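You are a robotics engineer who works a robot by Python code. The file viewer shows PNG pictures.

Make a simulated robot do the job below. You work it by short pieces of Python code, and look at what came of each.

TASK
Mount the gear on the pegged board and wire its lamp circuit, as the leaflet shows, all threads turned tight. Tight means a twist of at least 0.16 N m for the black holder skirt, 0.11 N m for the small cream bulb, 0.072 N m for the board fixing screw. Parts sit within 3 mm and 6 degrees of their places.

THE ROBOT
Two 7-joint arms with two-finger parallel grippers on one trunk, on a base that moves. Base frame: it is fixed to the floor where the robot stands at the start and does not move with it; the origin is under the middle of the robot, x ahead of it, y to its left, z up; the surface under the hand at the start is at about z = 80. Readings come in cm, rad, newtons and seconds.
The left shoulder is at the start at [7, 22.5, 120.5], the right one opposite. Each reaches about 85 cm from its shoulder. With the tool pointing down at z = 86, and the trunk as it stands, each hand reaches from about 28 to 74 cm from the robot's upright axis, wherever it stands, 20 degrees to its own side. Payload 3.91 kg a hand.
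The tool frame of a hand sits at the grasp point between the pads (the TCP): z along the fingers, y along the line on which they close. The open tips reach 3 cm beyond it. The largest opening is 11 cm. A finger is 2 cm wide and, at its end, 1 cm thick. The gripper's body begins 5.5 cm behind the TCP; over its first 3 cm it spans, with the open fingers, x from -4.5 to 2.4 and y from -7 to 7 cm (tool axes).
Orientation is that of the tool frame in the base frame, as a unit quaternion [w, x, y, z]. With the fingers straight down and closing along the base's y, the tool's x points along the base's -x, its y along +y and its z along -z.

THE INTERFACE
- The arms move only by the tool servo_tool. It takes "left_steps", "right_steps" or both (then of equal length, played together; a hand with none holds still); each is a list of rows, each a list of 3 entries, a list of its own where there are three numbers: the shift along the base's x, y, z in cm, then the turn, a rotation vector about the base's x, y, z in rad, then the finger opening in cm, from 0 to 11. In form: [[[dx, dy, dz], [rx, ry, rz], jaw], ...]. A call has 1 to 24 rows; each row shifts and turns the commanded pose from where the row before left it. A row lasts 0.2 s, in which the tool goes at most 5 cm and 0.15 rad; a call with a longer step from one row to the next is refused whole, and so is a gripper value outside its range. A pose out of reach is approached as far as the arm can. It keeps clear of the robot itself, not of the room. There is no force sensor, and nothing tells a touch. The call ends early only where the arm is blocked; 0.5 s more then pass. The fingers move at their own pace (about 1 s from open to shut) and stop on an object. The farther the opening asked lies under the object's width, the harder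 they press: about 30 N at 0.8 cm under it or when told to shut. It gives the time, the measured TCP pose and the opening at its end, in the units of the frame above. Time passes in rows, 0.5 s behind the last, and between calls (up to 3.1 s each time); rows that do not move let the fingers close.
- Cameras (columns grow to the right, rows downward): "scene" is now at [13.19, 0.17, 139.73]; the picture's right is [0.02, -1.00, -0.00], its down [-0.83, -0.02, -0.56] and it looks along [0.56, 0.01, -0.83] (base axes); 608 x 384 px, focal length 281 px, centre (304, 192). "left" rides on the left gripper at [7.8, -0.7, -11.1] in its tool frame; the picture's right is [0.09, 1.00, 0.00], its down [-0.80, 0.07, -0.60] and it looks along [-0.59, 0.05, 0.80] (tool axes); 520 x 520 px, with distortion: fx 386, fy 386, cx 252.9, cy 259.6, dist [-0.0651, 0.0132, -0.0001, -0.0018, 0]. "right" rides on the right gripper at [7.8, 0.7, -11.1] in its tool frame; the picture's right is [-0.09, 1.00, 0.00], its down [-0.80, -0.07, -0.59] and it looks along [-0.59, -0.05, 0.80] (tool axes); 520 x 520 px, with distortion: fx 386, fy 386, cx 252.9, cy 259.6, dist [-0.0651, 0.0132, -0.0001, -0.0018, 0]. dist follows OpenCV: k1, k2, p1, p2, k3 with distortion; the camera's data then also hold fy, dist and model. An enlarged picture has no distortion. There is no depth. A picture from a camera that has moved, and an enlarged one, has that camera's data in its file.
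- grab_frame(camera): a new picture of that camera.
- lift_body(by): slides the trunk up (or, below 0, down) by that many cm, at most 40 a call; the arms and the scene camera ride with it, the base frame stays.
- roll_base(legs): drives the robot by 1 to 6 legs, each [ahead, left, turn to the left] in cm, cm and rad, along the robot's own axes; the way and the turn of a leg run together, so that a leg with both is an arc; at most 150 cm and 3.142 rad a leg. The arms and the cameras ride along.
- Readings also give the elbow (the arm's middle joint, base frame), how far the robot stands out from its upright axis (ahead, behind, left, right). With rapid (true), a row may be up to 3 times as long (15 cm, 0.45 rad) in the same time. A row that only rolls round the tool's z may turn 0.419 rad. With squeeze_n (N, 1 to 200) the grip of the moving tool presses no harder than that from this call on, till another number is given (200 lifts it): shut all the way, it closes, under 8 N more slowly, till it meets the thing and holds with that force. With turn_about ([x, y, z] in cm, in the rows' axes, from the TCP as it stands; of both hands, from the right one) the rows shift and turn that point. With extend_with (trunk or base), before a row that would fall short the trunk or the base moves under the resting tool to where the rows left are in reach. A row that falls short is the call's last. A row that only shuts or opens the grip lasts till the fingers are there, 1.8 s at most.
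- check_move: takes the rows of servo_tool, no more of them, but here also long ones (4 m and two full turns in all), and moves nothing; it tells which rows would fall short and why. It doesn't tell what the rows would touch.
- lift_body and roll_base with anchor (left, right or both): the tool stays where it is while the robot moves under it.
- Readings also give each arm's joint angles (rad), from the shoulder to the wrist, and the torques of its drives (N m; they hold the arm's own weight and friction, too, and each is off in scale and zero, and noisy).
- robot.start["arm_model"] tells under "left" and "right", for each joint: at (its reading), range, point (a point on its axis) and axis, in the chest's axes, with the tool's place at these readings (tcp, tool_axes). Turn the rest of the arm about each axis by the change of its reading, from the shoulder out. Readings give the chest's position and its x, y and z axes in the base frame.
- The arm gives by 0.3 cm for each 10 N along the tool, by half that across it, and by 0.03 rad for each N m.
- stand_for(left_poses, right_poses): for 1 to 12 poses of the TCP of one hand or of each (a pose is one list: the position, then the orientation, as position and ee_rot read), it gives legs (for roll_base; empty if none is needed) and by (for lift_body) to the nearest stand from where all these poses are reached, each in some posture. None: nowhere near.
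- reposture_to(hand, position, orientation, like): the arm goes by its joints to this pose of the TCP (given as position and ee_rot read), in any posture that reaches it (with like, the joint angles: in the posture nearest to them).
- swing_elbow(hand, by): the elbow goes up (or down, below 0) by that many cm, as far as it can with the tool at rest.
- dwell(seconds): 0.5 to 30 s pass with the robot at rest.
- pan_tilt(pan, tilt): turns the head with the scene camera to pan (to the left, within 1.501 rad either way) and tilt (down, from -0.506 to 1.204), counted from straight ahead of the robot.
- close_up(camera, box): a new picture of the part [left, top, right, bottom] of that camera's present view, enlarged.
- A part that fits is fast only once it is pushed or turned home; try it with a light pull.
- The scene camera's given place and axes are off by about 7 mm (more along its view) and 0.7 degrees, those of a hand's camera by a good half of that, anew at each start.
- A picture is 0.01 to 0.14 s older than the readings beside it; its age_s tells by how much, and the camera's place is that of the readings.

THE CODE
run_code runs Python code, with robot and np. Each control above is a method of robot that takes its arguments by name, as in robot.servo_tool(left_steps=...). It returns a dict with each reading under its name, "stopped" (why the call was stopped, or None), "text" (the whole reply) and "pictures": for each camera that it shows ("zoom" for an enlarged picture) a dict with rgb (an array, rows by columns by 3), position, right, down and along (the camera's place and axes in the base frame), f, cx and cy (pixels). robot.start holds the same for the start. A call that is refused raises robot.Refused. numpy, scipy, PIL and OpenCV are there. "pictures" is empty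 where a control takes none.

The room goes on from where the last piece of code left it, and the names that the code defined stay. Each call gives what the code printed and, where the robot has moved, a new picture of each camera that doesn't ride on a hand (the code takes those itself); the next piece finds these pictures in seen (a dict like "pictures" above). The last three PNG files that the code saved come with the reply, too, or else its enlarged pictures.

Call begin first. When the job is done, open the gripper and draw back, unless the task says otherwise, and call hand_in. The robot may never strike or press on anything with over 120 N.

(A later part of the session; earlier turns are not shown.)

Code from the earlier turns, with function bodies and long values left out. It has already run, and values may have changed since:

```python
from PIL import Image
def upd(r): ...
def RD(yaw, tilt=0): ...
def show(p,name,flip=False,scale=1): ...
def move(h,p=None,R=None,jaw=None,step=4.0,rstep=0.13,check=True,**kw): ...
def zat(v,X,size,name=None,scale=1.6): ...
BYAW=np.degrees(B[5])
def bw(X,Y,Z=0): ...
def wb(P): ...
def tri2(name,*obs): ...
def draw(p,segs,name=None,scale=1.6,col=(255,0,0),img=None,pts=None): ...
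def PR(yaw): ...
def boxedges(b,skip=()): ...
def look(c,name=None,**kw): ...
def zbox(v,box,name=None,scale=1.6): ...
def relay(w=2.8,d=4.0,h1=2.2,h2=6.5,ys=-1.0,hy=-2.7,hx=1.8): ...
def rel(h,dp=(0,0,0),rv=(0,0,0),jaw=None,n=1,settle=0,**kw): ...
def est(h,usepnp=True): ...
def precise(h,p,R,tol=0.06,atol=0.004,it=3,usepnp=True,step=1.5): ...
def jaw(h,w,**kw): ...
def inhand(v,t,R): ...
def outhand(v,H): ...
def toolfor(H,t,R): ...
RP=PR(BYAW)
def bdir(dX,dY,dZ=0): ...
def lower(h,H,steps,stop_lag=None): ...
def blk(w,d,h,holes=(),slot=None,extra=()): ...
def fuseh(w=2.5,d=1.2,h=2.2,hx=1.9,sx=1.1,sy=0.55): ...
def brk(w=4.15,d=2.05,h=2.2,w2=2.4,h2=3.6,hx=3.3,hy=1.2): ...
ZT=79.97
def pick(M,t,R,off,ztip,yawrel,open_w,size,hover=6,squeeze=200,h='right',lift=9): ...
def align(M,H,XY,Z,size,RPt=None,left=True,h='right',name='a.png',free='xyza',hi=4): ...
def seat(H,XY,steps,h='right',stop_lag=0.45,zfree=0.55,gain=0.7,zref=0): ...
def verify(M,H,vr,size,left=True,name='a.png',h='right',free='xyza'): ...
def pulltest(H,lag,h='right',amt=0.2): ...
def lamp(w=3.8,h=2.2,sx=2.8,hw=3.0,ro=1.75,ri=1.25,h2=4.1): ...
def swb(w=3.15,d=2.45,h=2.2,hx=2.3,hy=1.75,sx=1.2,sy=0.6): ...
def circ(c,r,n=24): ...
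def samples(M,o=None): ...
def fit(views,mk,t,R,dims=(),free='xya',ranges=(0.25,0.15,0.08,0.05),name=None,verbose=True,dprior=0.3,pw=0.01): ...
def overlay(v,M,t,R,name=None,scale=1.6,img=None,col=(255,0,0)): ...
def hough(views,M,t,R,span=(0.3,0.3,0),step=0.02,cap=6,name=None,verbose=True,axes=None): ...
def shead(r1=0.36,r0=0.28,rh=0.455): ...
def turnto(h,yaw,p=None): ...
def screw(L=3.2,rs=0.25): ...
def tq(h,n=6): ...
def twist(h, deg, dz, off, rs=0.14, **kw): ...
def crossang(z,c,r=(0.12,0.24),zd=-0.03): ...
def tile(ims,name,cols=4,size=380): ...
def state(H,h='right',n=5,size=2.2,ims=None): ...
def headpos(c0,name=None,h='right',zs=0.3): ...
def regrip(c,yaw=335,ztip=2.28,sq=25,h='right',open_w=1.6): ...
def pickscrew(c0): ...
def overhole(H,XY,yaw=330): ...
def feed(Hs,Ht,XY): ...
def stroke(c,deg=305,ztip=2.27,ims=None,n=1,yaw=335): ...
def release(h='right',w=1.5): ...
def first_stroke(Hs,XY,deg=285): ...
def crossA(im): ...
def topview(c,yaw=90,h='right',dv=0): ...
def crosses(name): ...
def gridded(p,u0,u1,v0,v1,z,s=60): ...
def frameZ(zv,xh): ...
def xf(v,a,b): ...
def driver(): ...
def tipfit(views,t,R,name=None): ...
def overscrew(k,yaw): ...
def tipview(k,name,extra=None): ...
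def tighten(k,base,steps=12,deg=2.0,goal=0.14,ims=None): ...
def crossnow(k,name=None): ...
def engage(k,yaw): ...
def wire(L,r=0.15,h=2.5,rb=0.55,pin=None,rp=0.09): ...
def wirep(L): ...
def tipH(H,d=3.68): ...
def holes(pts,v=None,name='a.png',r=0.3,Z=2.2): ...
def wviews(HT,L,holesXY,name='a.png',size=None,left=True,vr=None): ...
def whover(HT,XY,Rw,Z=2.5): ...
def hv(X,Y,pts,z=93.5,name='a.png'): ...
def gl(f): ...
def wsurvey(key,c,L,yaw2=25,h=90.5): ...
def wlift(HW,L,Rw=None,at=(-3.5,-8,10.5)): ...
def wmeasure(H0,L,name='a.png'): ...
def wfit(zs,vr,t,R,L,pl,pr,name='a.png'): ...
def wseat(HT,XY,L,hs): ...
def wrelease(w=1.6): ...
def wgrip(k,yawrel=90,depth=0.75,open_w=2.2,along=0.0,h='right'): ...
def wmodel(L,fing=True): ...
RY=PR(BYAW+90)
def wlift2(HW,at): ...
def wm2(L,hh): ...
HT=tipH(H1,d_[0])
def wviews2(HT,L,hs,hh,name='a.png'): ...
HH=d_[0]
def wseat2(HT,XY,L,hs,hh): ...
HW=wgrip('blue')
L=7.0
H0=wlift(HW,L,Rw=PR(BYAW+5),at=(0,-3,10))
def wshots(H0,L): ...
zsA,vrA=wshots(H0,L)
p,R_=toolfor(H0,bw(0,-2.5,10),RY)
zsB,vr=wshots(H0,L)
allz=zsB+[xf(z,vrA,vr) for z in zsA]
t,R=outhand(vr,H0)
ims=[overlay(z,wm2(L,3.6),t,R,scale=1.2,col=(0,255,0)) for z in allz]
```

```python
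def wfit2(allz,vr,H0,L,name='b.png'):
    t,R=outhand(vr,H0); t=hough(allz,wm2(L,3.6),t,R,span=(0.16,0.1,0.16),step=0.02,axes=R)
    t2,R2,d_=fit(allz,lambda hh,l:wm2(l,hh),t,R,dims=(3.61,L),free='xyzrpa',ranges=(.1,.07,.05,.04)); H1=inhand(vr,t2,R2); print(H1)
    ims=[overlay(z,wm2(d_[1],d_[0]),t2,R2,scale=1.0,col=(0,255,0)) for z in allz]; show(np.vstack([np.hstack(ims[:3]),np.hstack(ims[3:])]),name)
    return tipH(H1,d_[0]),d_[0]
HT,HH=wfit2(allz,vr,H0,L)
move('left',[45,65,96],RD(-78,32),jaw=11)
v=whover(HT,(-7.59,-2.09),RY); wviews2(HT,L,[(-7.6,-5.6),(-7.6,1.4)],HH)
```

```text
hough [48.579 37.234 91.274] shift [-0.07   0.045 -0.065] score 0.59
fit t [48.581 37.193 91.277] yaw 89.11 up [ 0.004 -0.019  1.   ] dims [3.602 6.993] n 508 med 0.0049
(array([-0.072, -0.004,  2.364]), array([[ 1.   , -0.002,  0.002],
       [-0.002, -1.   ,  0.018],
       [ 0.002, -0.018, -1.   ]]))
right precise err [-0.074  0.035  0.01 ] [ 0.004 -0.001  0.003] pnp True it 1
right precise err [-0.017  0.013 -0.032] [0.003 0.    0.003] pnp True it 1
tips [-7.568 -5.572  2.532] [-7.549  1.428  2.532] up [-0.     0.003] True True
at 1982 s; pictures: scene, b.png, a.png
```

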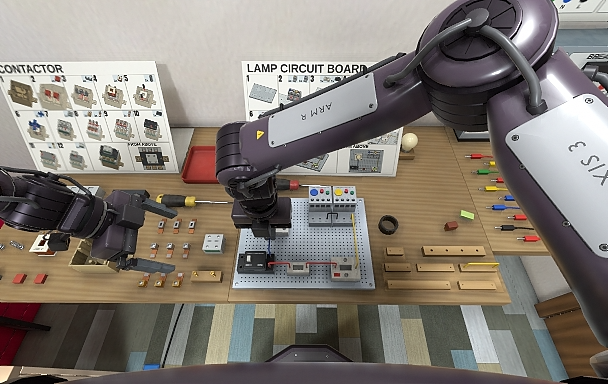

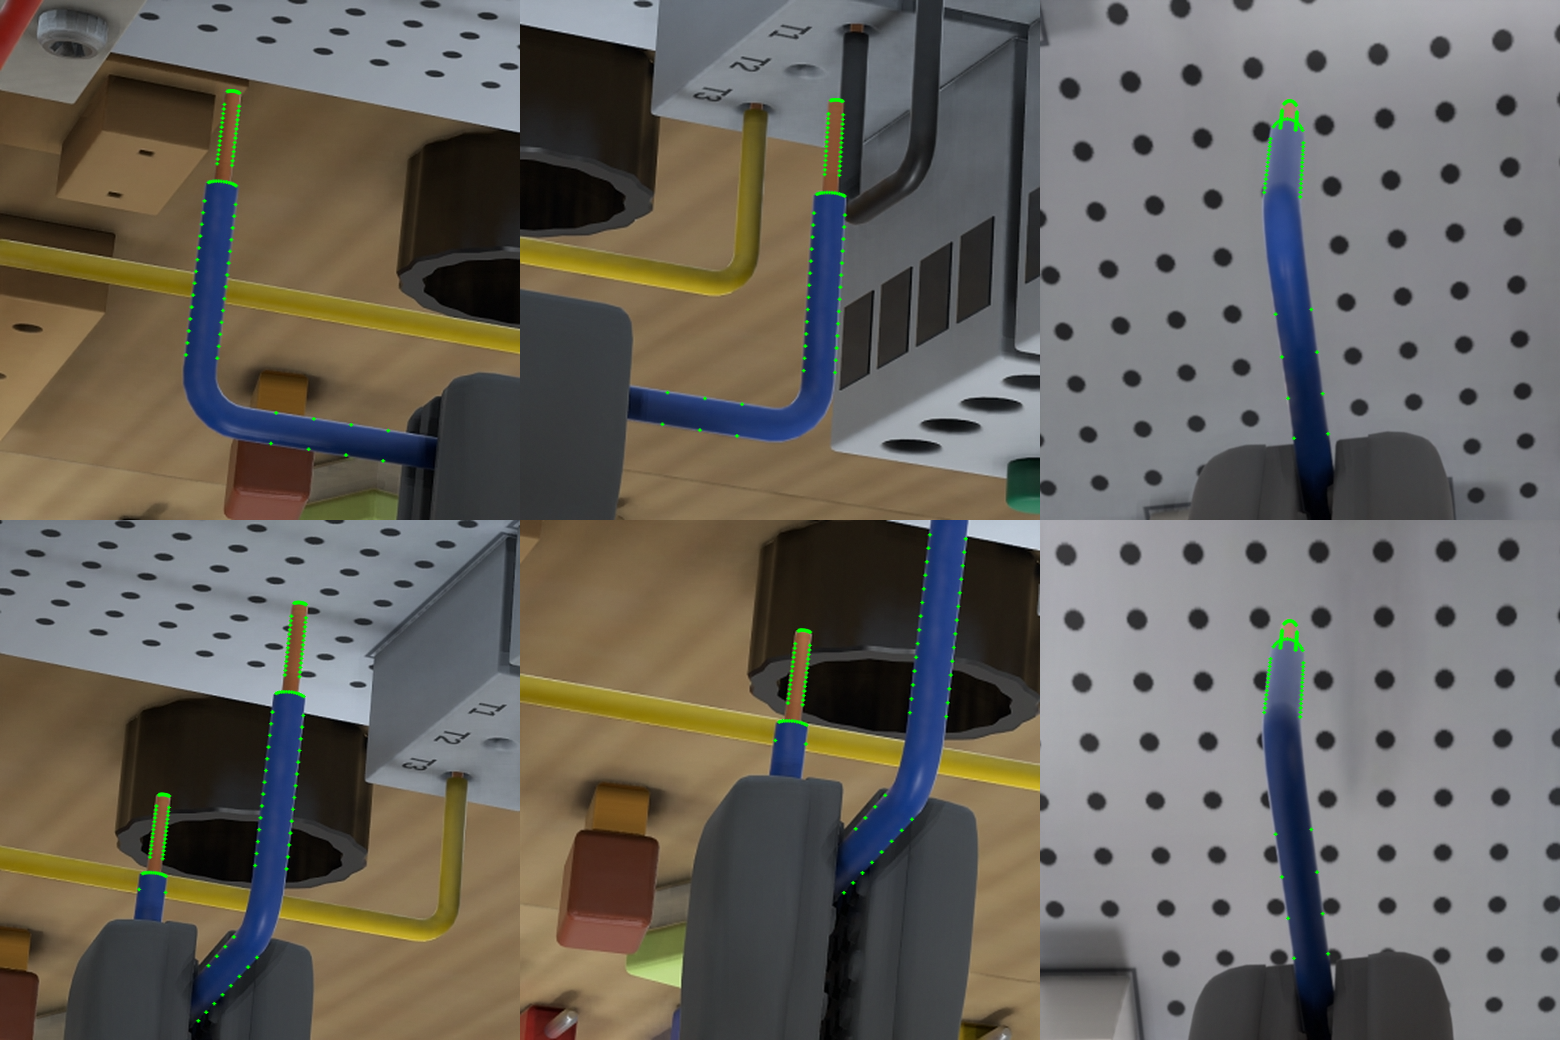

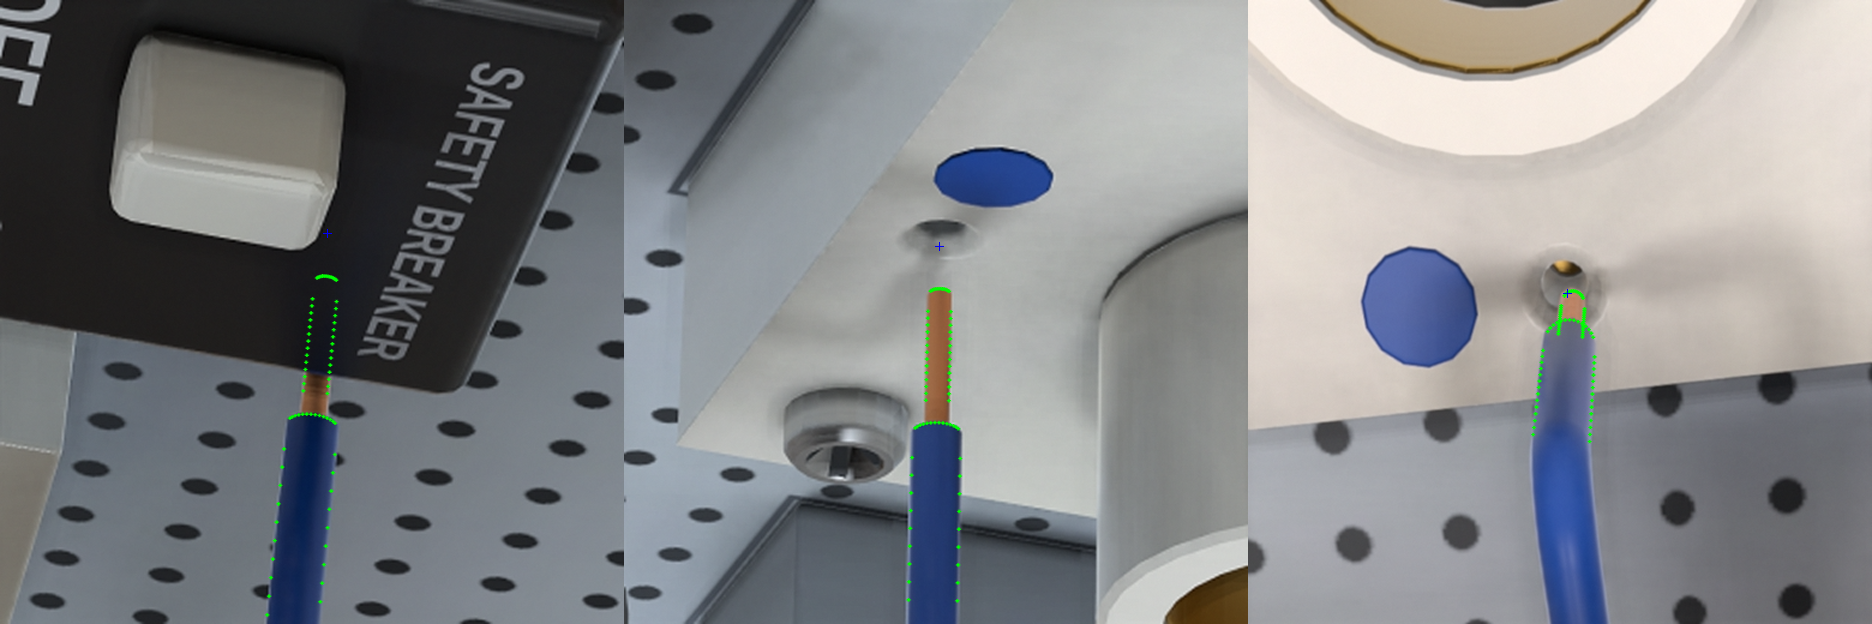

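```python
print(wseat2(HT,(-7.595,-2.095),L,[(-7.6,-5.6),(-7.6,1.4)],HH))
```

```text
cmd 2.33 at [-7.552 -2.061  2.347] yaw 89.83 up [0.001 0.003] lag 0.01 pnp True w 0.19 tq [15.06, 1.97, 5.94, -0.83]
cmd 2.13 at [-7.644 -2.077  2.105] yaw 89.85 up [0.001 0.004] lag -0.03 pnp True w 0.19 tq [14.93, 2.65, 6.06, -0.33]
cmd 1.93 at [-7.62  -2.086  1.911] yaw 89.83 up [0.001 0.004] lag -0.02 pnp True w 0.19 tq [14.95, 1.85, 6.1, -0.73]
cmd 1.73 at [-7.629 -2.078  1.731] yaw 89.83 up [0.001 0.003] lag -0.0 pnp True w 0.19 tq [14.89, 1.77, 5.94, -0.77]
cmd 1.53 at [-7.643 -2.059  1.553] yaw 89.83 up [0.001 0.003] lag 0.02 pnp True w 0.19 tq [14.83, 1.89, 6.12, -0.71]
cmd 1.38 at [-7.646 -2.041  1.376] yaw 89.83 up [0.001 0.004] lag -0.01 pnp True w 0.19 tq [14.97, 1.94, 5.99, -0.69]
cmd 1.23 at [-7.648 -2.077  1.259] yaw 89.84 up [0.001 0.004] lag 0.03 pnp True w 0.19 tq [14.76, 1.55, 5.94, -0.77]
cmd 1.13 at [-7.597 -2.095  1.175] yaw 89.84 up [0.001 0.004] lag 0.04 pnp True w 0.19 tq [14.65, 2.38, 6.18, -0.44]
cmd 1.03 at [-7.593 -2.095  1.168] yaw 89.83 up [0.    0.004] lag 0.14 pnp True w 0.19 tq [13.44, 1.28, 5.18, -0.75]
cmd 0.93 at [-7.594 -2.095  1.168] yaw 89.84 up [0.001 0.004] lag 0.24 pnp True w 0.19 tq [13.94, 1.51, 5.4, -0.56]
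cmd 0.83 at [-7.594 -2.093  1.166] yaw 89.84 up [0.    0.004] lag 0.33 pnp True w 0.19 tq [12.81, 1.07, 4.9, -0.48]
pull: moved 0.009
tips [-7.603 -5.596  1.175] [-7.582  1.404  1.173] up [0.    0.003] True True
(np.float64(1.1656144363532233), np.float64(0.33350120766330105), np.float64(0.008765132194398007))
at 1990 s; pictures: scene, a.png
```

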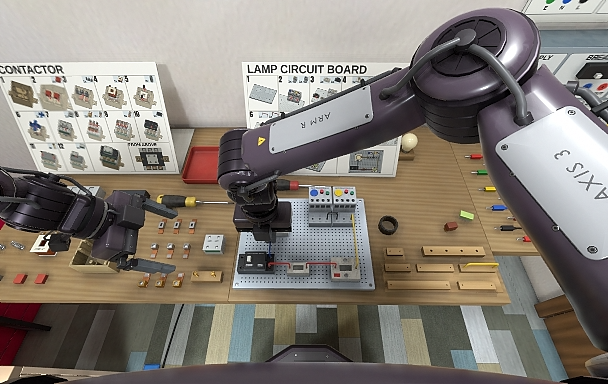

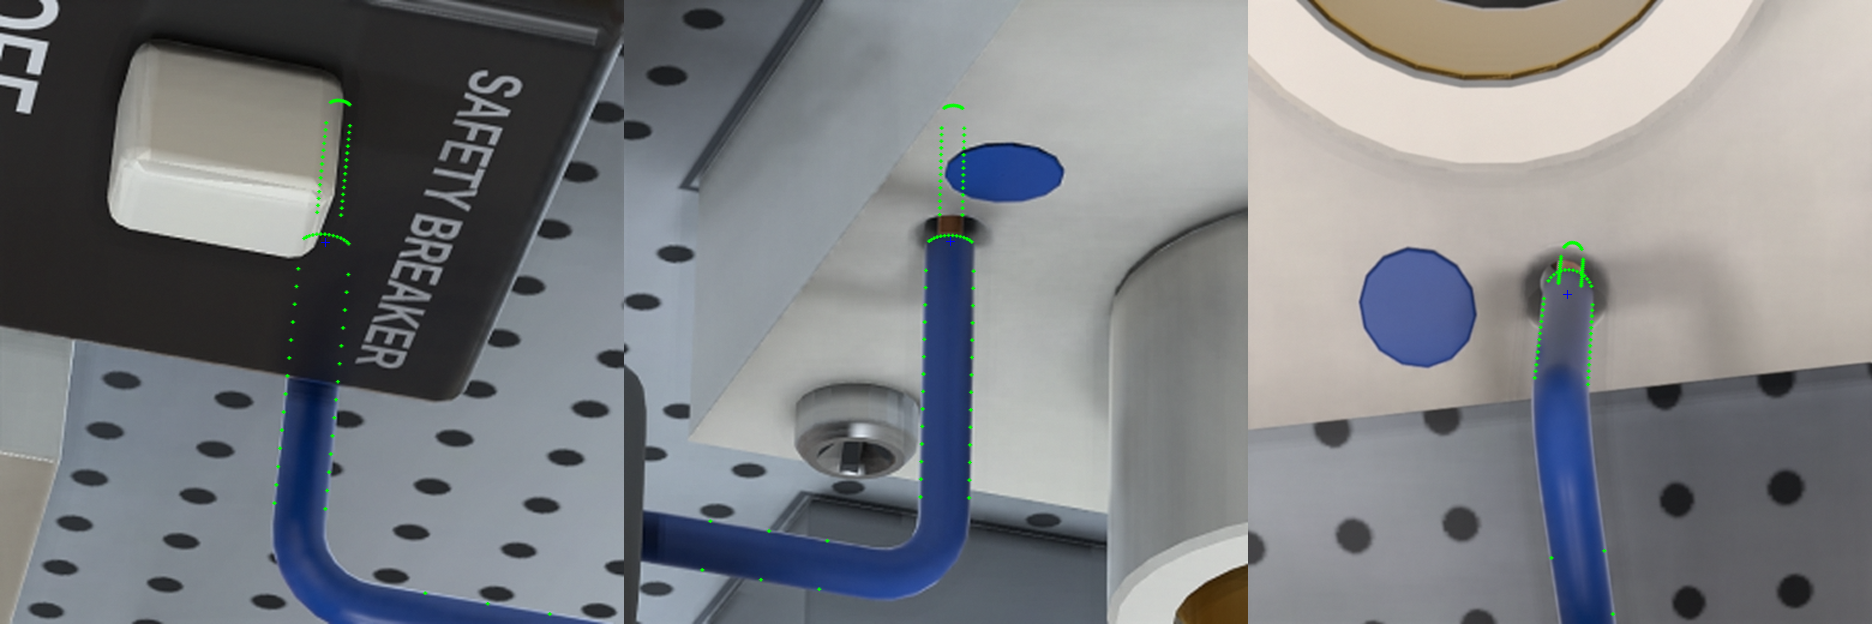

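```python
wrelease(1.4)
move('right',[48,30,96],RD(150))
turnto('right',89.3,[46,8,96])
zs=wsurvey('syel',(43.45,-3.05),6.7)
HW=wgrip('syel')
```

```text
width 1.41
right tool [44.309 -2.778 90.402] yaw 24.75 z [-0.002 -0.006 -1.   ] w 8.99
right tool [43.311 -2.571 90.715] yaw 89.24 z [-0.005  0.003 -1.   ] w 8.99
hough [43.42  -3.252 83.86 ] shift [-0.03  -0.202  0.   ] score 0.56
fit t [43.407 -3.297 83.86 ] yaw -0.91 up [-0.055 -0.     0.998] dims [6.655] n 85 med 0.0043
right precise err [-0.072  0.046  0.086] [ 0.005 -0.005 -0.004] pnp False it 1
side 0.047 z 86.18 False
width 0.21
[-0.064  0.102  2.32 ]
at 2009 s; pictures: scene, a.png, b.png
```

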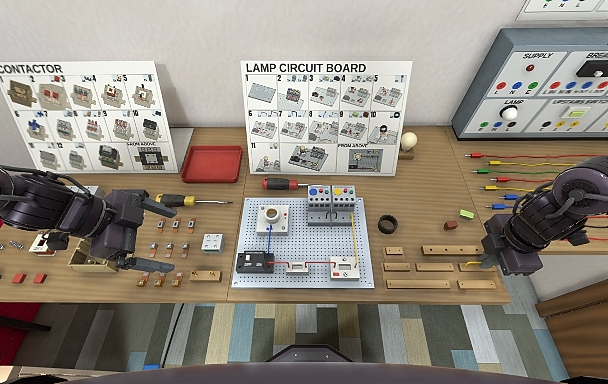

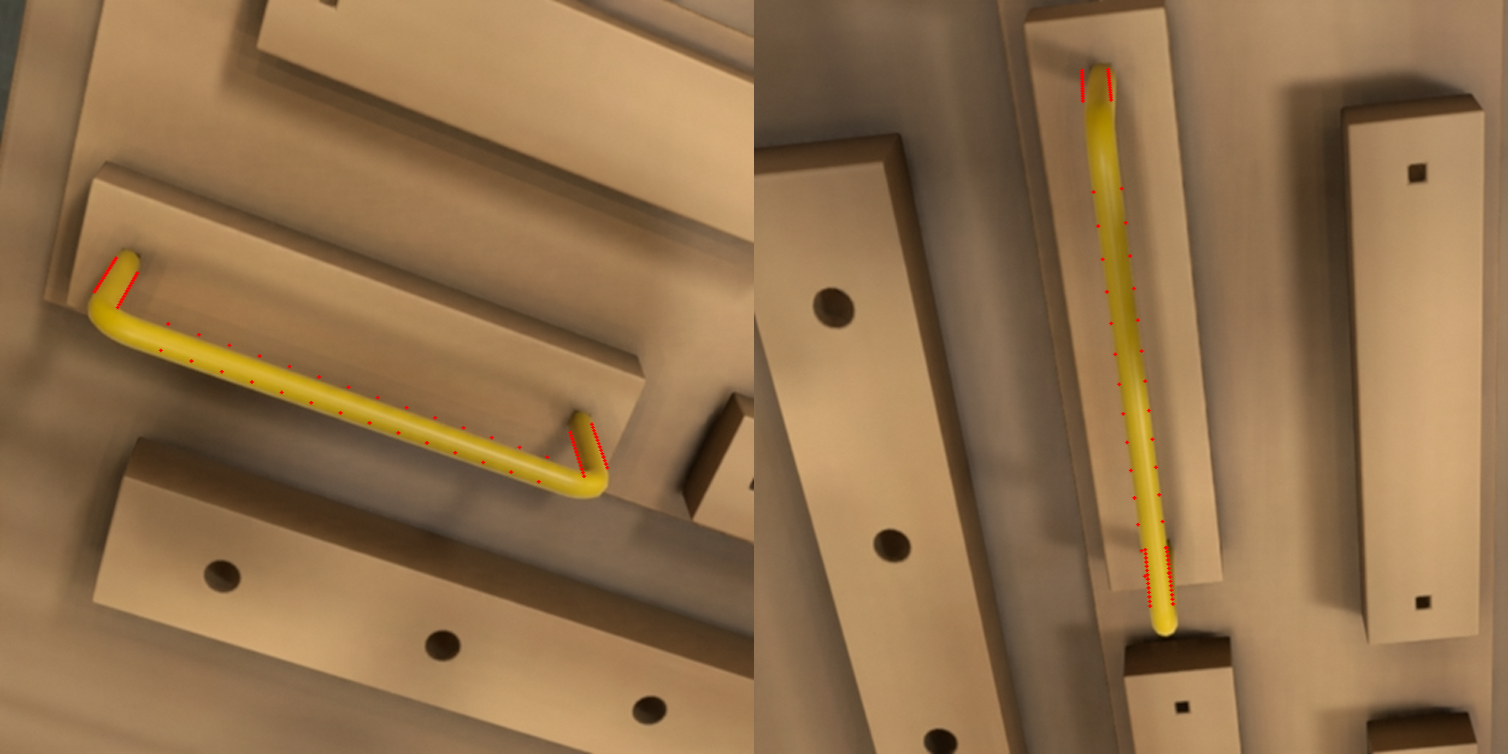

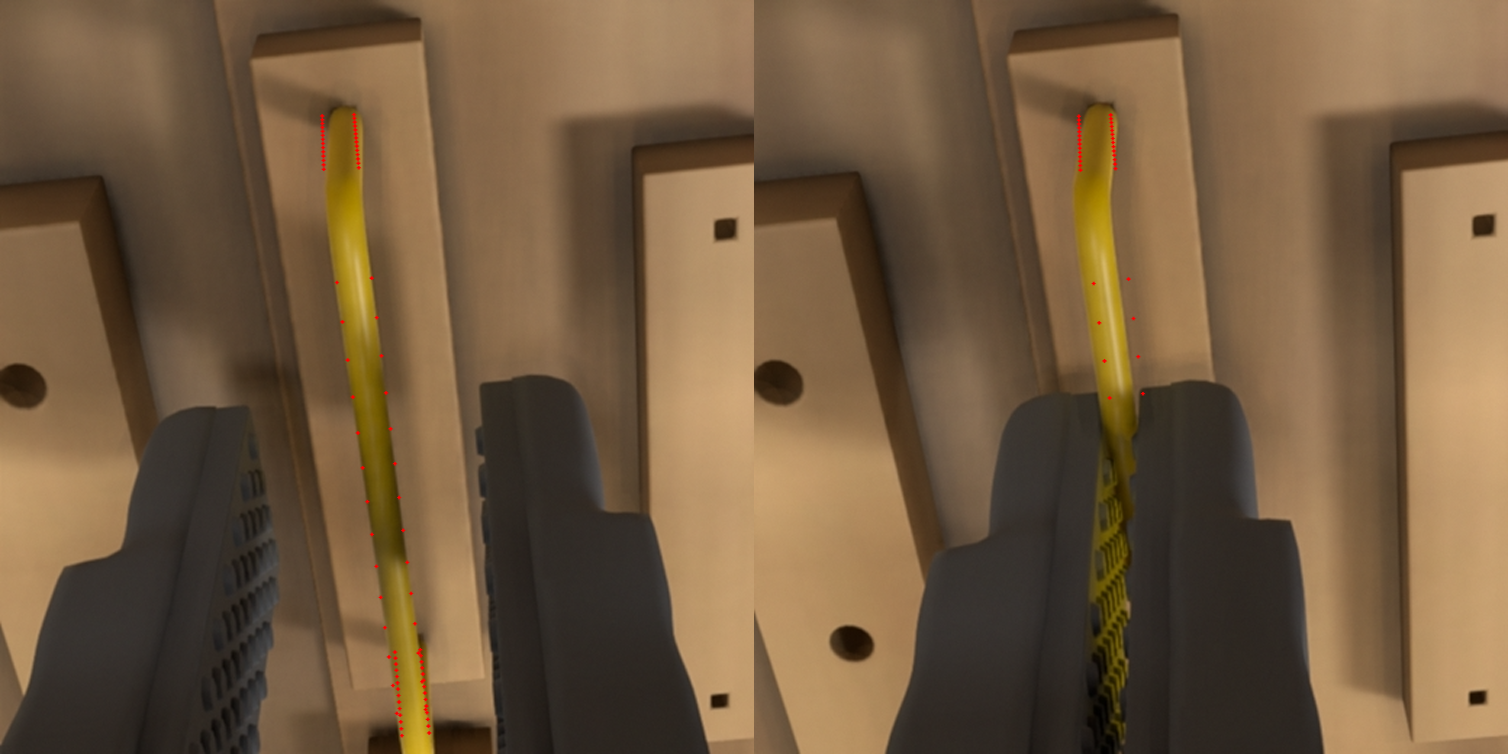

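```python
L=6.7
move('left',[43,63,97],RD(-70,34),jaw=11)
H0=wlift(HW,L,Rw=PR(BYAW+65),at=(0,-2.5,10)); zsA,vrA=wshots(H0,L)
p,R_=toolfor(H0,bw(0,-2.5,10),RP); move('right',p,R_); upd(robot.dwell(seconds=0.5))
zsB,vr=wshots(H0,L); allz=zsB+[xf(z,vrA,vr) for z in zsA]
HT,HH=wfit2(allz,vr,H0,L)
```

```text
True True
True True
hough [48.614 37.386 91.241] shift [-0.145  0.     0.005] score 0.61
fit t [48.62  37.375 91.247] yaw -0.39 up [ 0.008 -0.002  1.   ] dims [3.607 6.695] n 528 med 0.0056
(array([-0.198, -0.006,  2.309]), array([[ 1.   , -0.001,  0.005],
       [-0.001, -1.   , -0.002],
       [ 0.005,  0.002, -1.   ]]))
at 2020 s; pictures: scene, b.png
```

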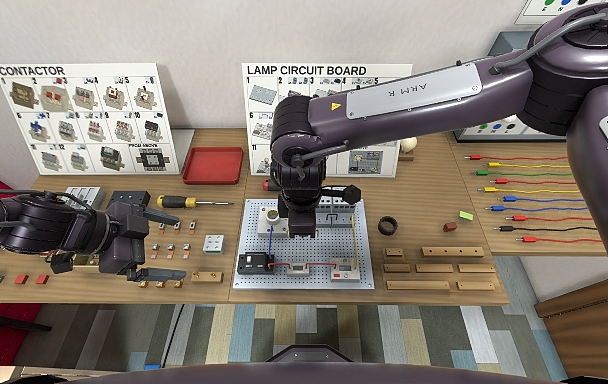

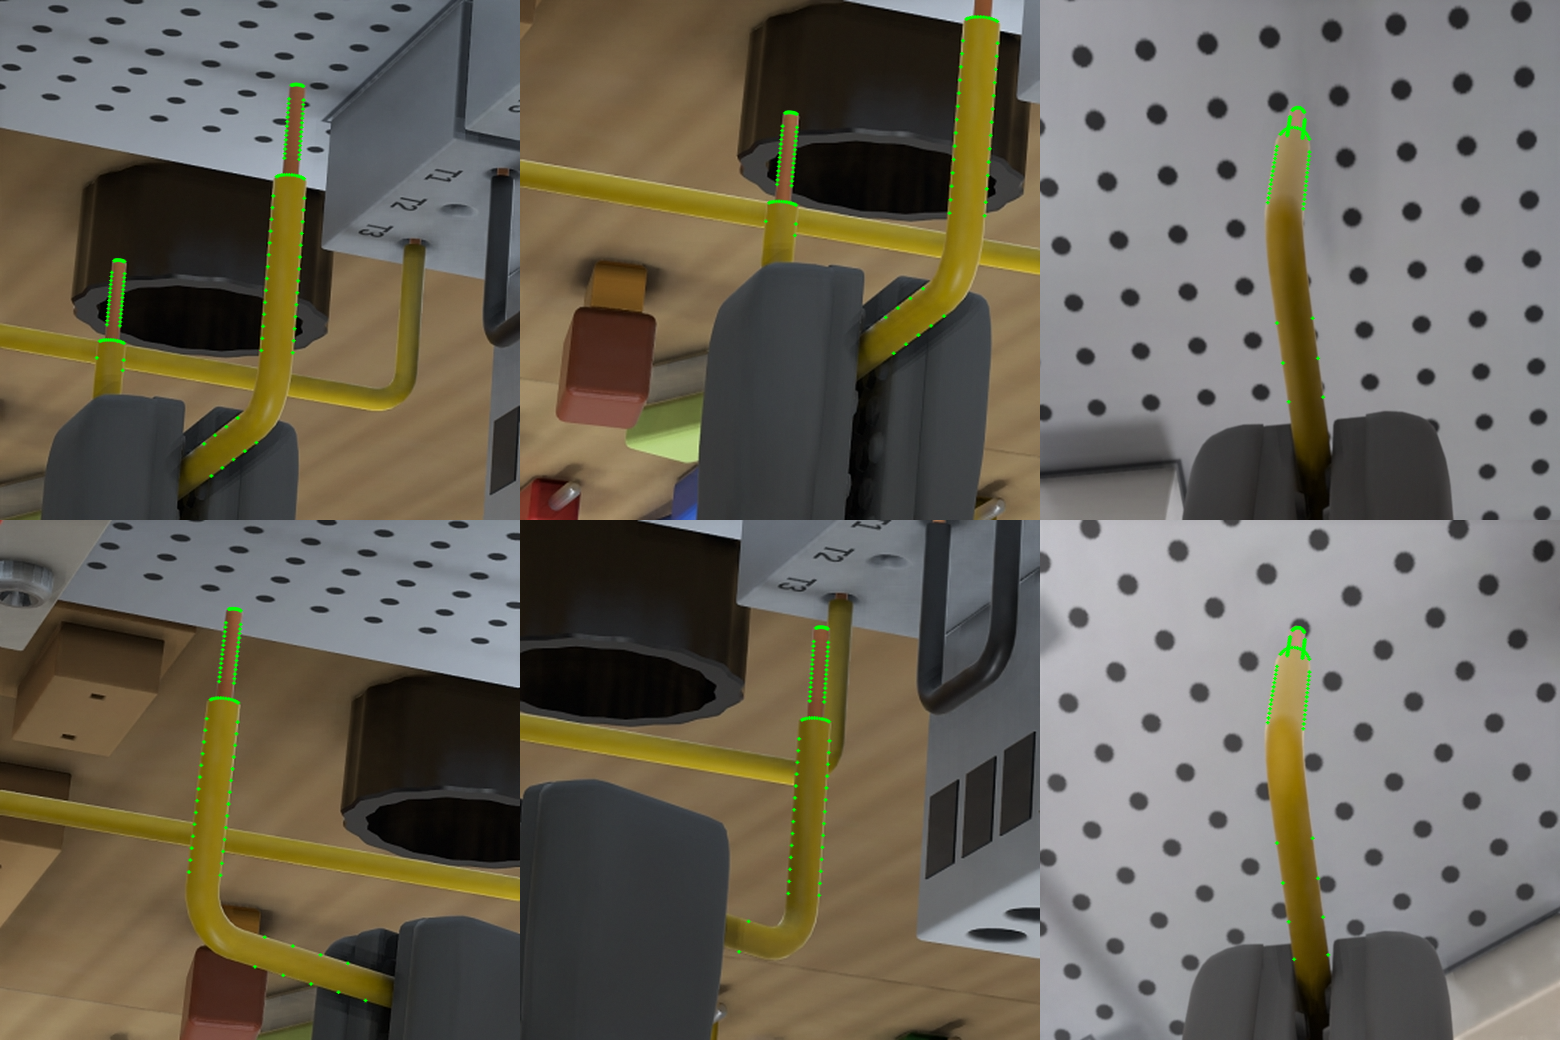

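```python
move('left',[45,59,96],RD(-60,34),jaw=11)
v=whover(HT,(-1.145,4.5),RP); wviews2(HT,L,[(-4.5,4.5),(2.2,4.5)],HH)
```

```text
right precise err [-0.053 -0.064  0.066] [0.003 0.003 0.001] pnp True it 1
right precise err [-0.032  0.095 -0.032] [-0.003 -0.     0.   ] pnp True it 4
tips [-4.418  4.533  2.543] [2.282 4.531 2.522] up [ 0.    -0.003] True True
at 2027 s; pictures: scene, a.png
```

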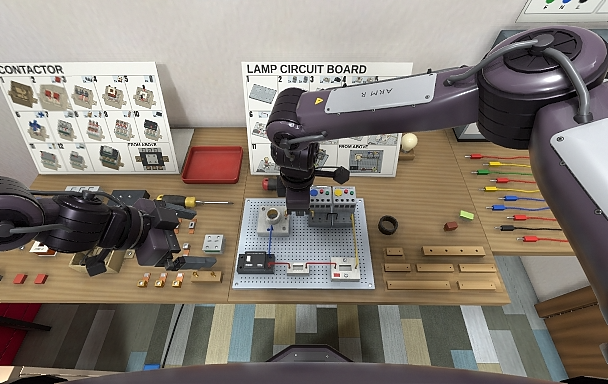

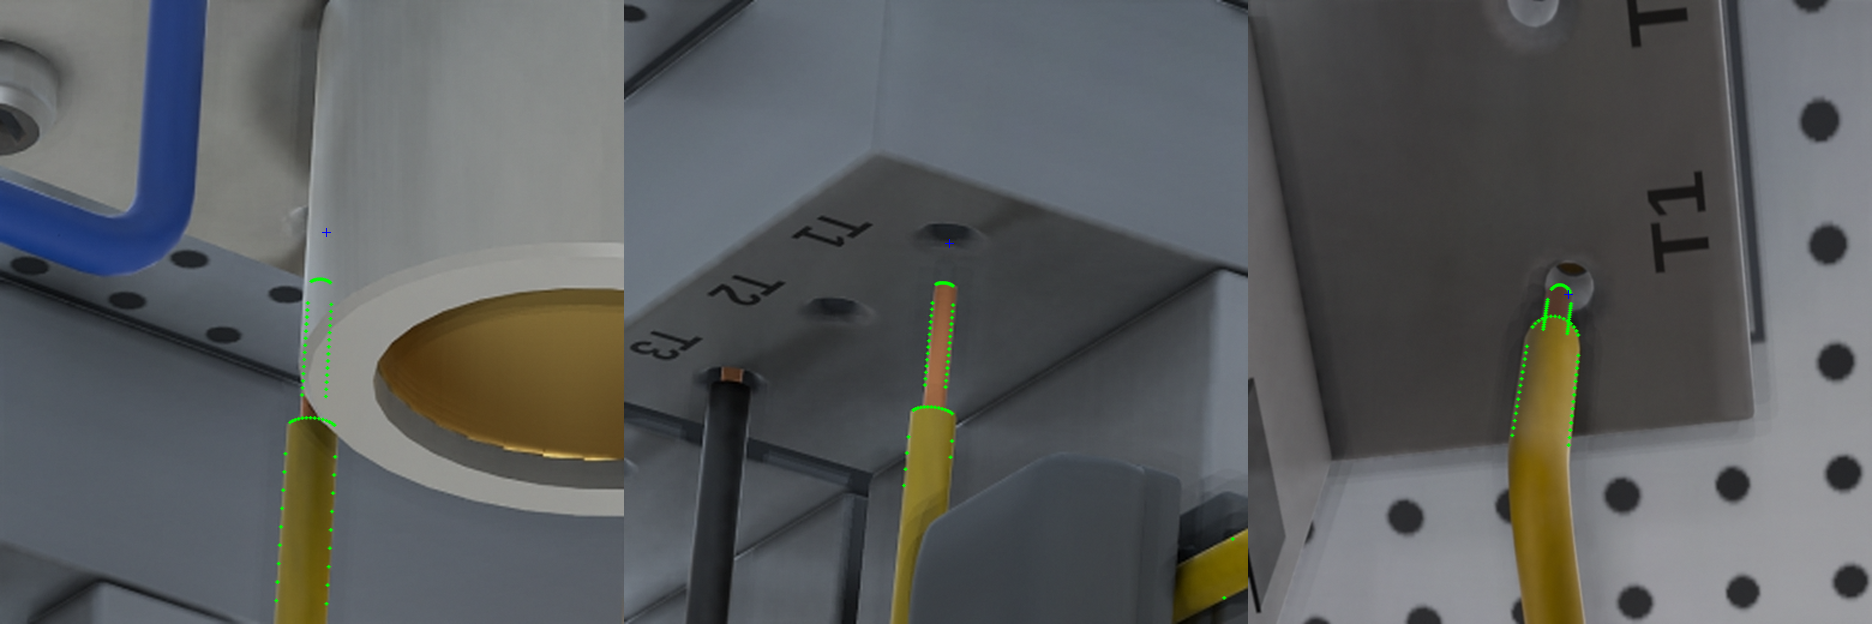

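```python
print(wseat2(HT,(-1.15,4.5),L,[(-4.5,4.5),(2.2,4.5)],HH))
```

```text
cmd 2.33 at [-1.146  4.493  2.266] yaw -0.02 up [-0.    -0.002] lag -0.07 pnp True w 0.21 tq [16.58, 1.28, 6.63, 0.2]
cmd 2.13 at [-1.134  4.513  2.17 ] yaw -0.04 up [-0.    -0.003] lag 0.04 pnp True w 0.21 tq [16.49, 0.28, 6.36, 0.0]
cmd 1.93 at [-1.121  4.538  1.943] yaw -0.03 up [ 0.    -0.002] lag 0.01 pnp True w 0.21 tq [16.88, 0.71, 6.67, 0.3]
cmd 1.73 at [-1.121  4.52   1.737] yaw -0.04 up [-0.    -0.002] lag 0.0 pnp True w 0.21 tq [16.89, 0.6, 6.76, 0.45]
cmd 1.53 at [-1.125  4.513  1.538] yaw -0.02 up [-0.    -0.003] lag 0.01 pnp True w 0.21 tq [16.81, 0.62, 6.7, 0.18]
cmd 1.38 at [-1.126  4.527  1.352] yaw -0.02 up [-0.    -0.002] lag -0.03 pnp True w 0.21 tq [16.93, 0.44, 6.6, 0.28]
cmd 1.23 at [-1.123  4.496  1.163] yaw -0.04 up [-0.    -0.003] lag -0.07 pnp True w 0.21 tq [16.72, 0.2, 6.56, 0.14]
cmd 1.13 at [-1.136  4.505  1.125] yaw -0.03 up [-0.    -0.002] lag -0.01 pnp True w 0.21 tq [16.5, 0.55, 5.6, 0.22]
cmd 1.03 at [-1.15   4.499  1.17 ] yaw -0.04 up [-0.    -0.002] lag 0.14 pnp True w 0.21 tq [15.2, 0.98, 5.73, 0.37]
cmd 0.93 at [-1.151  4.5    1.169] yaw -0.05 up [-0.001 -0.002] lag 0.24 pnp True w 0.21 tq [14.27, 0.68, 5.06, 0.02]
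cmd 0.83 at [-1.151  4.501  1.169] yaw -0.03 up [-0.001 -0.002] lag 0.34 pnp True w 0.21 tq [13.73, 1.16, 4.13, 0.01]
pull: moved 0.003
tips [-4.501  4.501  1.178] [2.199 4.497 1.164] up [-0.    -0.002] True True
(np.float64(1.1692194997678056), np.float64(0.33657046998260154), np.float64(0.0030882454052232333))
at 2034 s; pictures: scene, a.png
```

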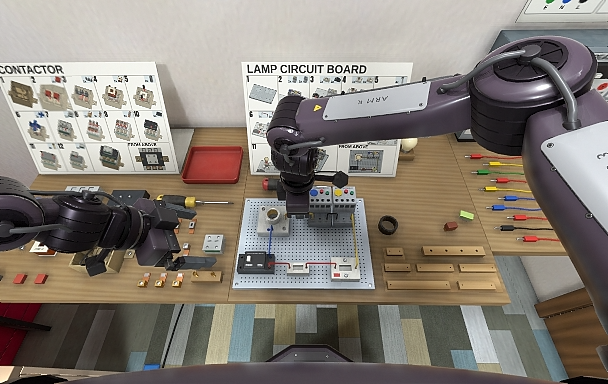

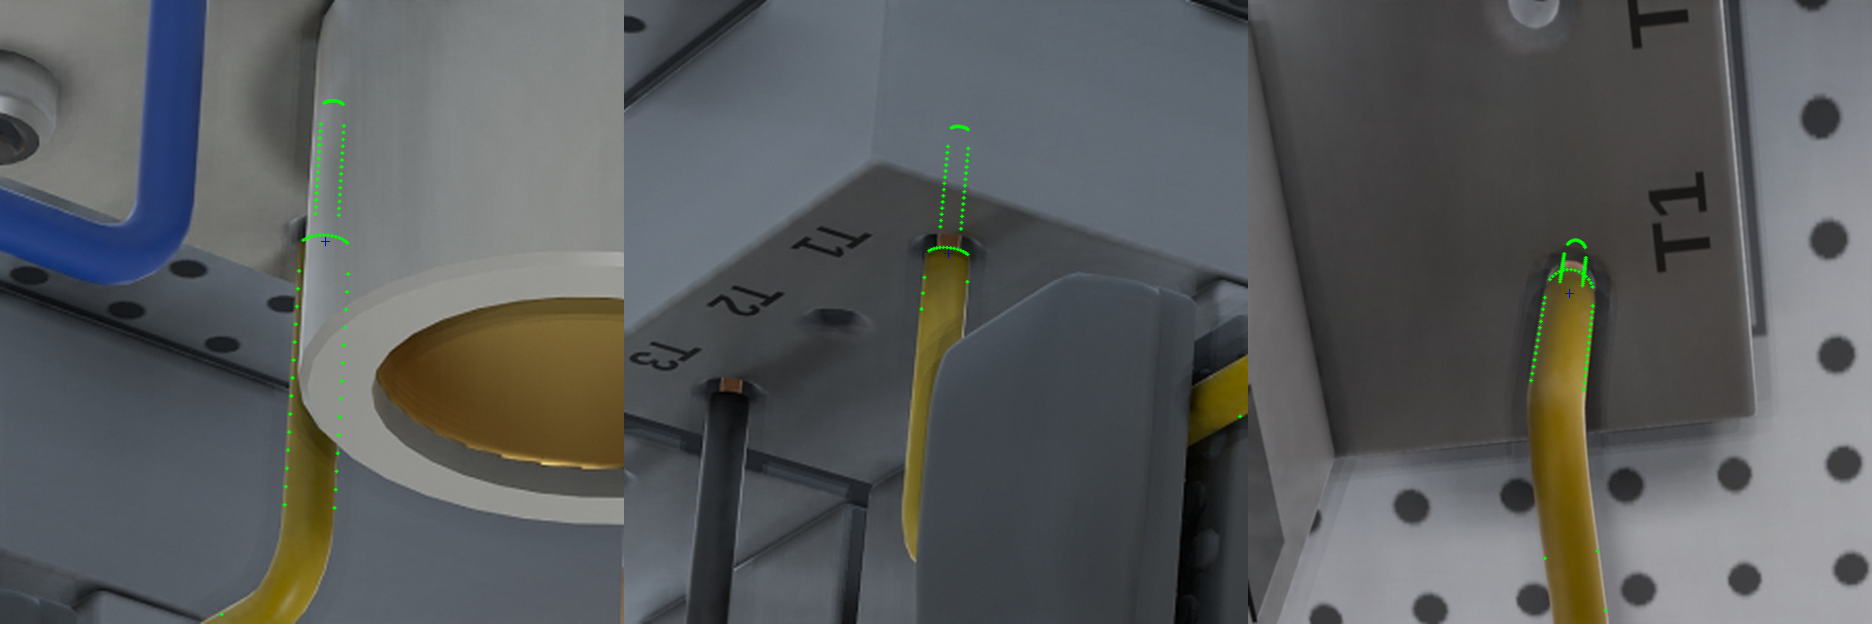

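```python
wrelease(1.4)
move('right',[52,20,97],RD(70),jaw=11)
F={}
cf=np.array([53.3,1,81.5]); cr=np.array([57,-5,81])
move('right',[50,-2,91],RD(10,14)); upd(robot.dwell(seconds=0.5)); v=look('right'); F['f1']=zat(v,cf,6); F['r1']=zat(v,cr,6)
r_=robot.close_up(camera='scene',box=[334,108,404,148]); Image.fromarray(r_['pictures']['zoom']['rgb']).resize((1400,800),Image.BICUBIC).save('b.png')
move('right',[55,-2,92],RD(45)); move('right',[55,-3,91],RD(90)); upd(robot.dwell(seconds=0.5)); v=look('right'); F['f2']=zat(v,cf,6); F['r2']=zat(v,cr,6)
move('right',[56,-2,91],RD(175)); upd(robot.dwell(seconds=0.5)); v=look('right'); F['f3']=zat(v,cf,6); F['r3']=zat(v,cr,6)
show(np.vstack([np.hstack([draw(F[k_+str(i)],[],scale=1.2) for i in(1,2,3)]) for k_ in 'fr']),'a.png')
```

```text
width 1.43
right tool [50.03  -1.917 90.836] yaw 9.56 z [ 0.238  0.043 -0.97 ] w 11.01
right tool [55.022 -3.024 90.848] yaw 89.83 z [-0.003  0.    -1.   ] w 11.01
right tool [55.898 -2.    91.257] yaw 174.86 z [-0.002  0.002 -1.   ] w 11.01
at 2050 s; pictures: scene, b.png, a.png
```

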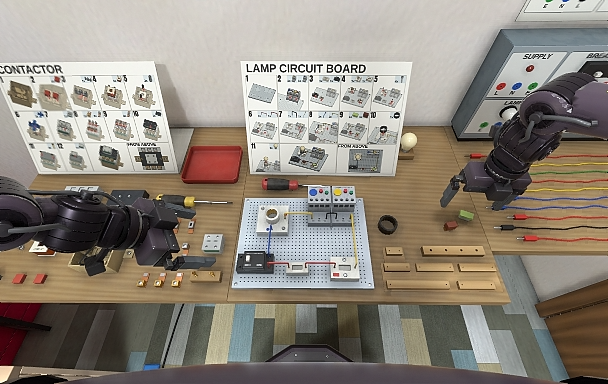

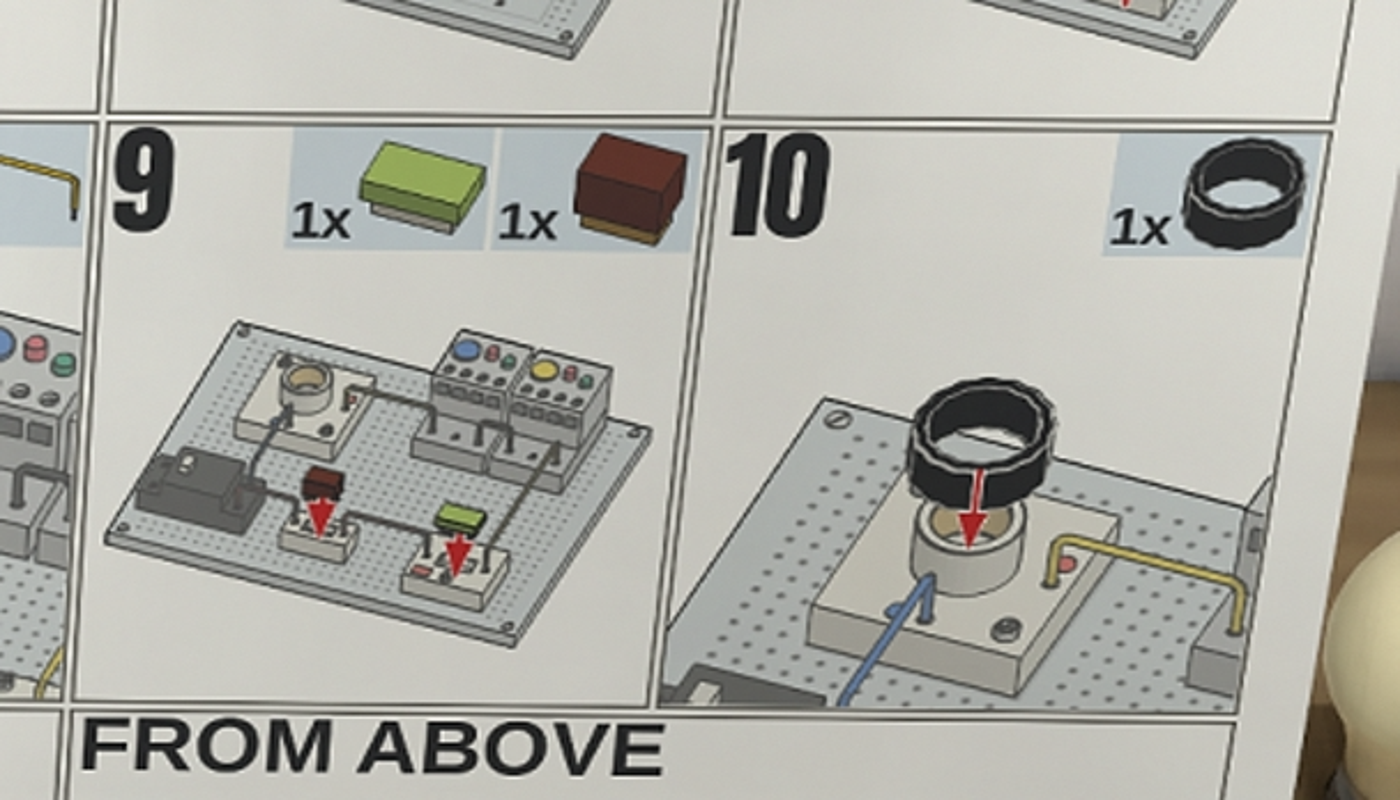

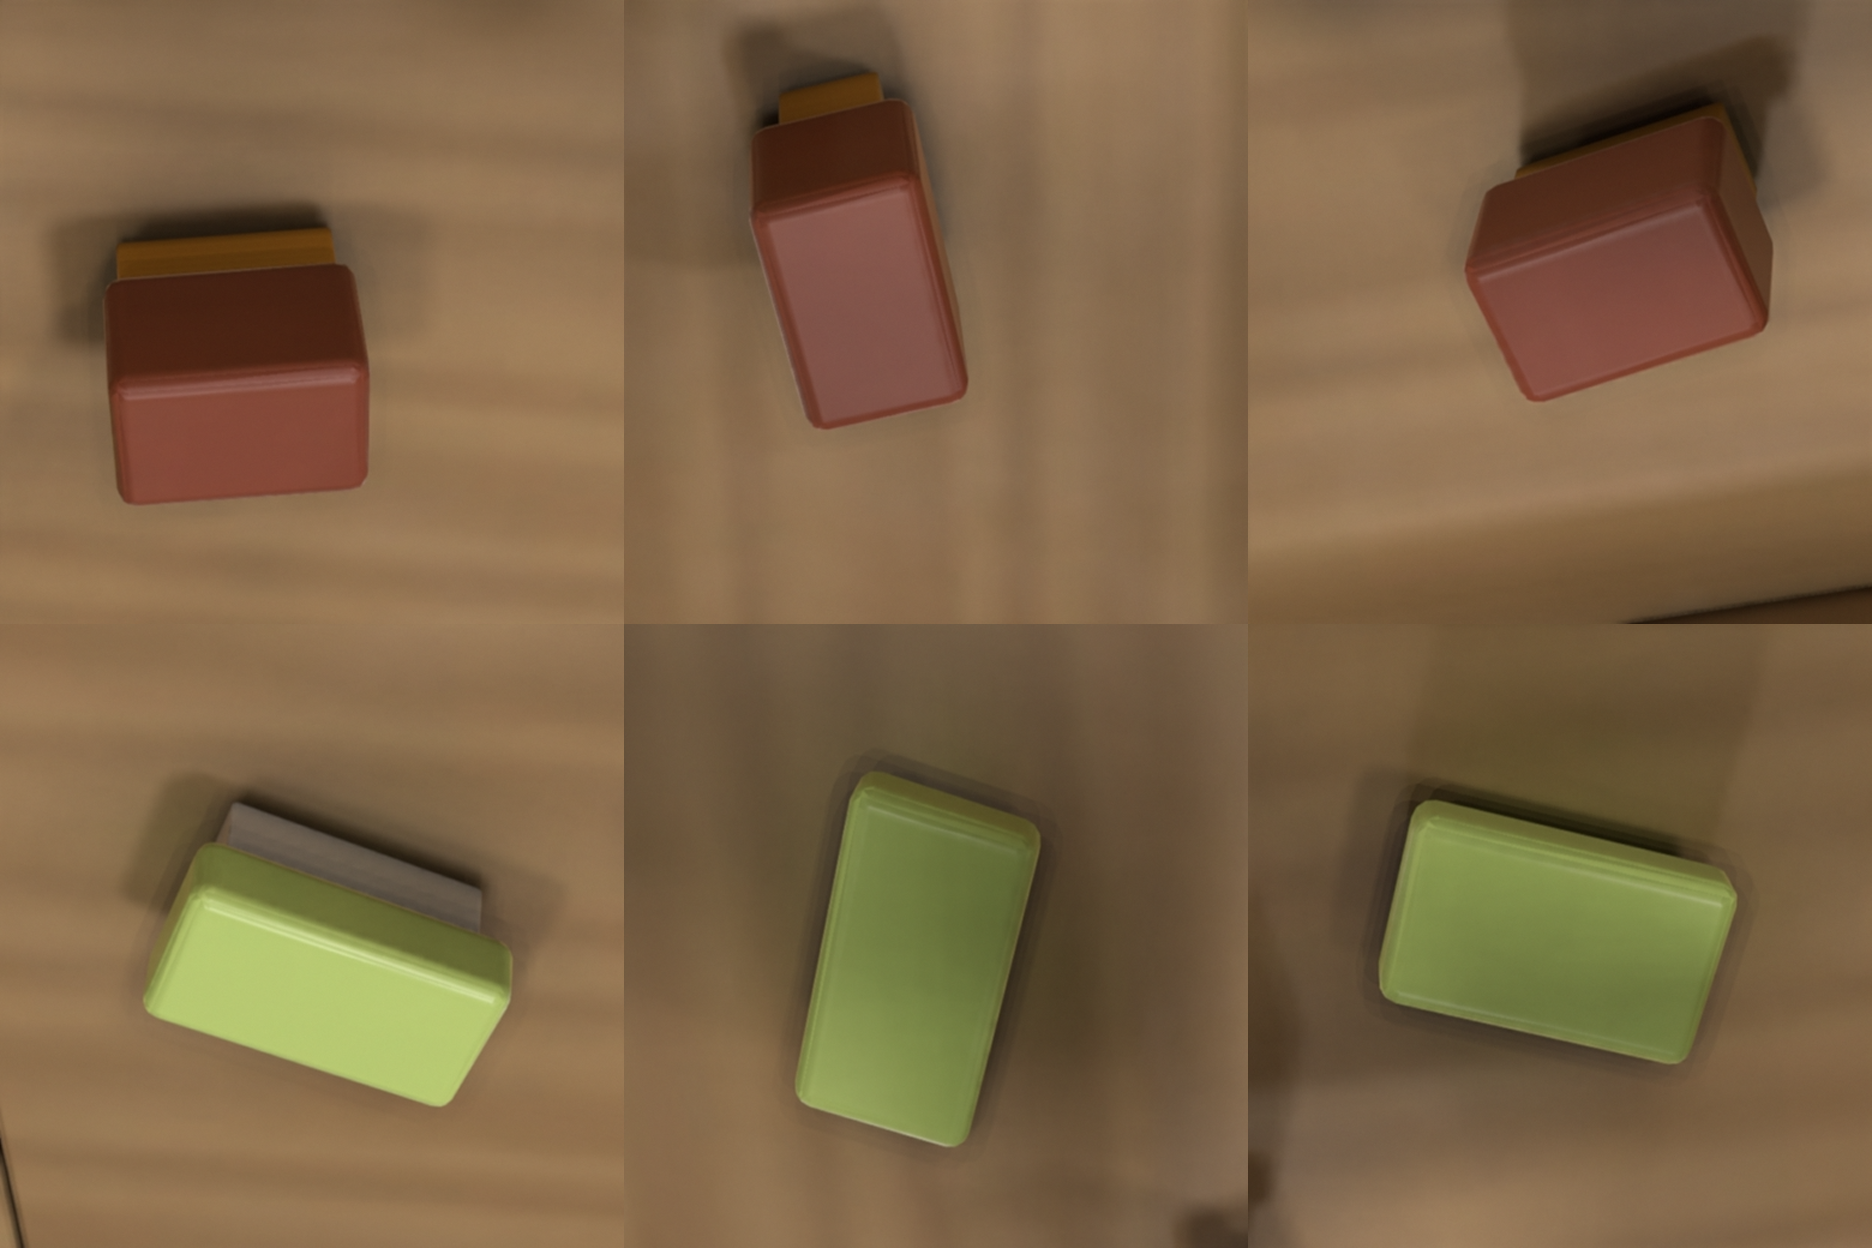

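```python
q=4/3
def T2(nm,*obs): return tri2(nm,*[(F[k_],((x%624)*q,(y%624)*q)) for k_,x,y in obs])
fa=[T2('f nr',('f1',112,385),('f2',918,172),('f3',1528,405)),T2('f nl',('f1',368,365),('f2',968,397),('f3',1466,268)) ,T2('f fl',('f1',366,487),('f2',815,432)),T2('f fr',('f1',120,505),('f2',752,213))]
ra=[T2('r nr',('r1',197,890),('r2',1040,848)),T2('r nl',('r1',510,998),('r2',965,1150)),T2('r fl',('r1',447,1110),('r2',795,1100)),T2('r fr',('r1',143,1010),('r2',855,785))]
for a_ in(fa,ra):
    a_=np.array(a_); print(a_.mean(0),[np.linalg.norm(a_[i]-a_[i-1]).round(2) for i in range(4)])
```

```text
f nr [53.33 -0.26 82.68] [[64.8, 5.7], [11.9, 73.2], [128.2, -45.0]]
f nl [53.57  1.74 81.59] [[13.1, -13.6], [-44.7, -6.5], [11.3, 34.5]]
f fl [54.57  1.6  82.47] [[-1.8, -1.5], [-0.7, 2.4]]
f fr [54.9  -0.81 82.51] [[-0.2, -0.2], [-0.1, 0.3]]
r nr [55.82 -5.96 81.65] [[-0.3, -0.2], [-0.1, 0.3]]
r nl [57.05 -3.11 81.66] [[-1.3, -0.9], [-0.5, 1.4]]
r fl [58.69 -3.77 81.59] [[-2.2, -1.6], [-0.8, 2.6]]
r fr [57.46 -6.65 81.55] [[-1.0, -0.6], [-0.4, 1.2]]
[54.093  0.568 82.314] [np.float64(1.68), np.float64(2.3), np.float64(1.34), np.float64(2.44)]
[57.256 -4.873 81.612] [np.float64(1.78), np.float64(3.1), np.float64(1.76), np.float64(3.13)]
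at 2050 s; pictures: none, as the robot has not moved
```

```python
def plug(a,b,h1,A_,B_,h2):
    b1=[-a,a,-b,b,0,h1]; b2=[-A_,A_,-B_,B_,h1,h2]
    return dict(boxes=[b1,b2],edges=boxedges(b1,'bv')+boxedges(b2))
fv=[F['f1'],F['f2'],F['f3']]; rv_=[F['r1'],F['r2'],F['r3']]
tf,Rf,df=fit(fv,plug,np.array([54.0,0.29,ZT]),PR(7.8),dims=(1.1,0.5,1.0,1.22,0.75,2.5),free='xya',ranges=(.2,.12,.08,.05))
tr,Rr,dr=fit(rv_,plug,np.array([57.26,-4.87,ZT]),PR(-23.3),dims=(1.28,0.55,1.0,1.56,0.88,1.65),free='xya',ranges=(.2,.12,.08,.05))
show(np.vstack([np.hstack([overlay(z,plug(*df),tf,Rf,scale=1.2,col=(0,255,255)) for z in fv]),np.hstack([overlay(z,plug(*dr),tr,Rr,scale=1.2) for z in rv_])]),'a.png')
```

```text
fit t [53.975  0.293 79.97 ] yaw 7.45 up [0. 0. 1.] dims [1.1   0.5   0.963 1.238 0.771 2.593] n 191 med 0.0083
fit t [57.23  -4.878 79.97 ] yaw -23.28 up [0. 0. 1.] dims [1.28  0.55  0.973 1.58  0.866 1.674] n 181 med 0.0073
at 2050 s; pictures: a.png
```

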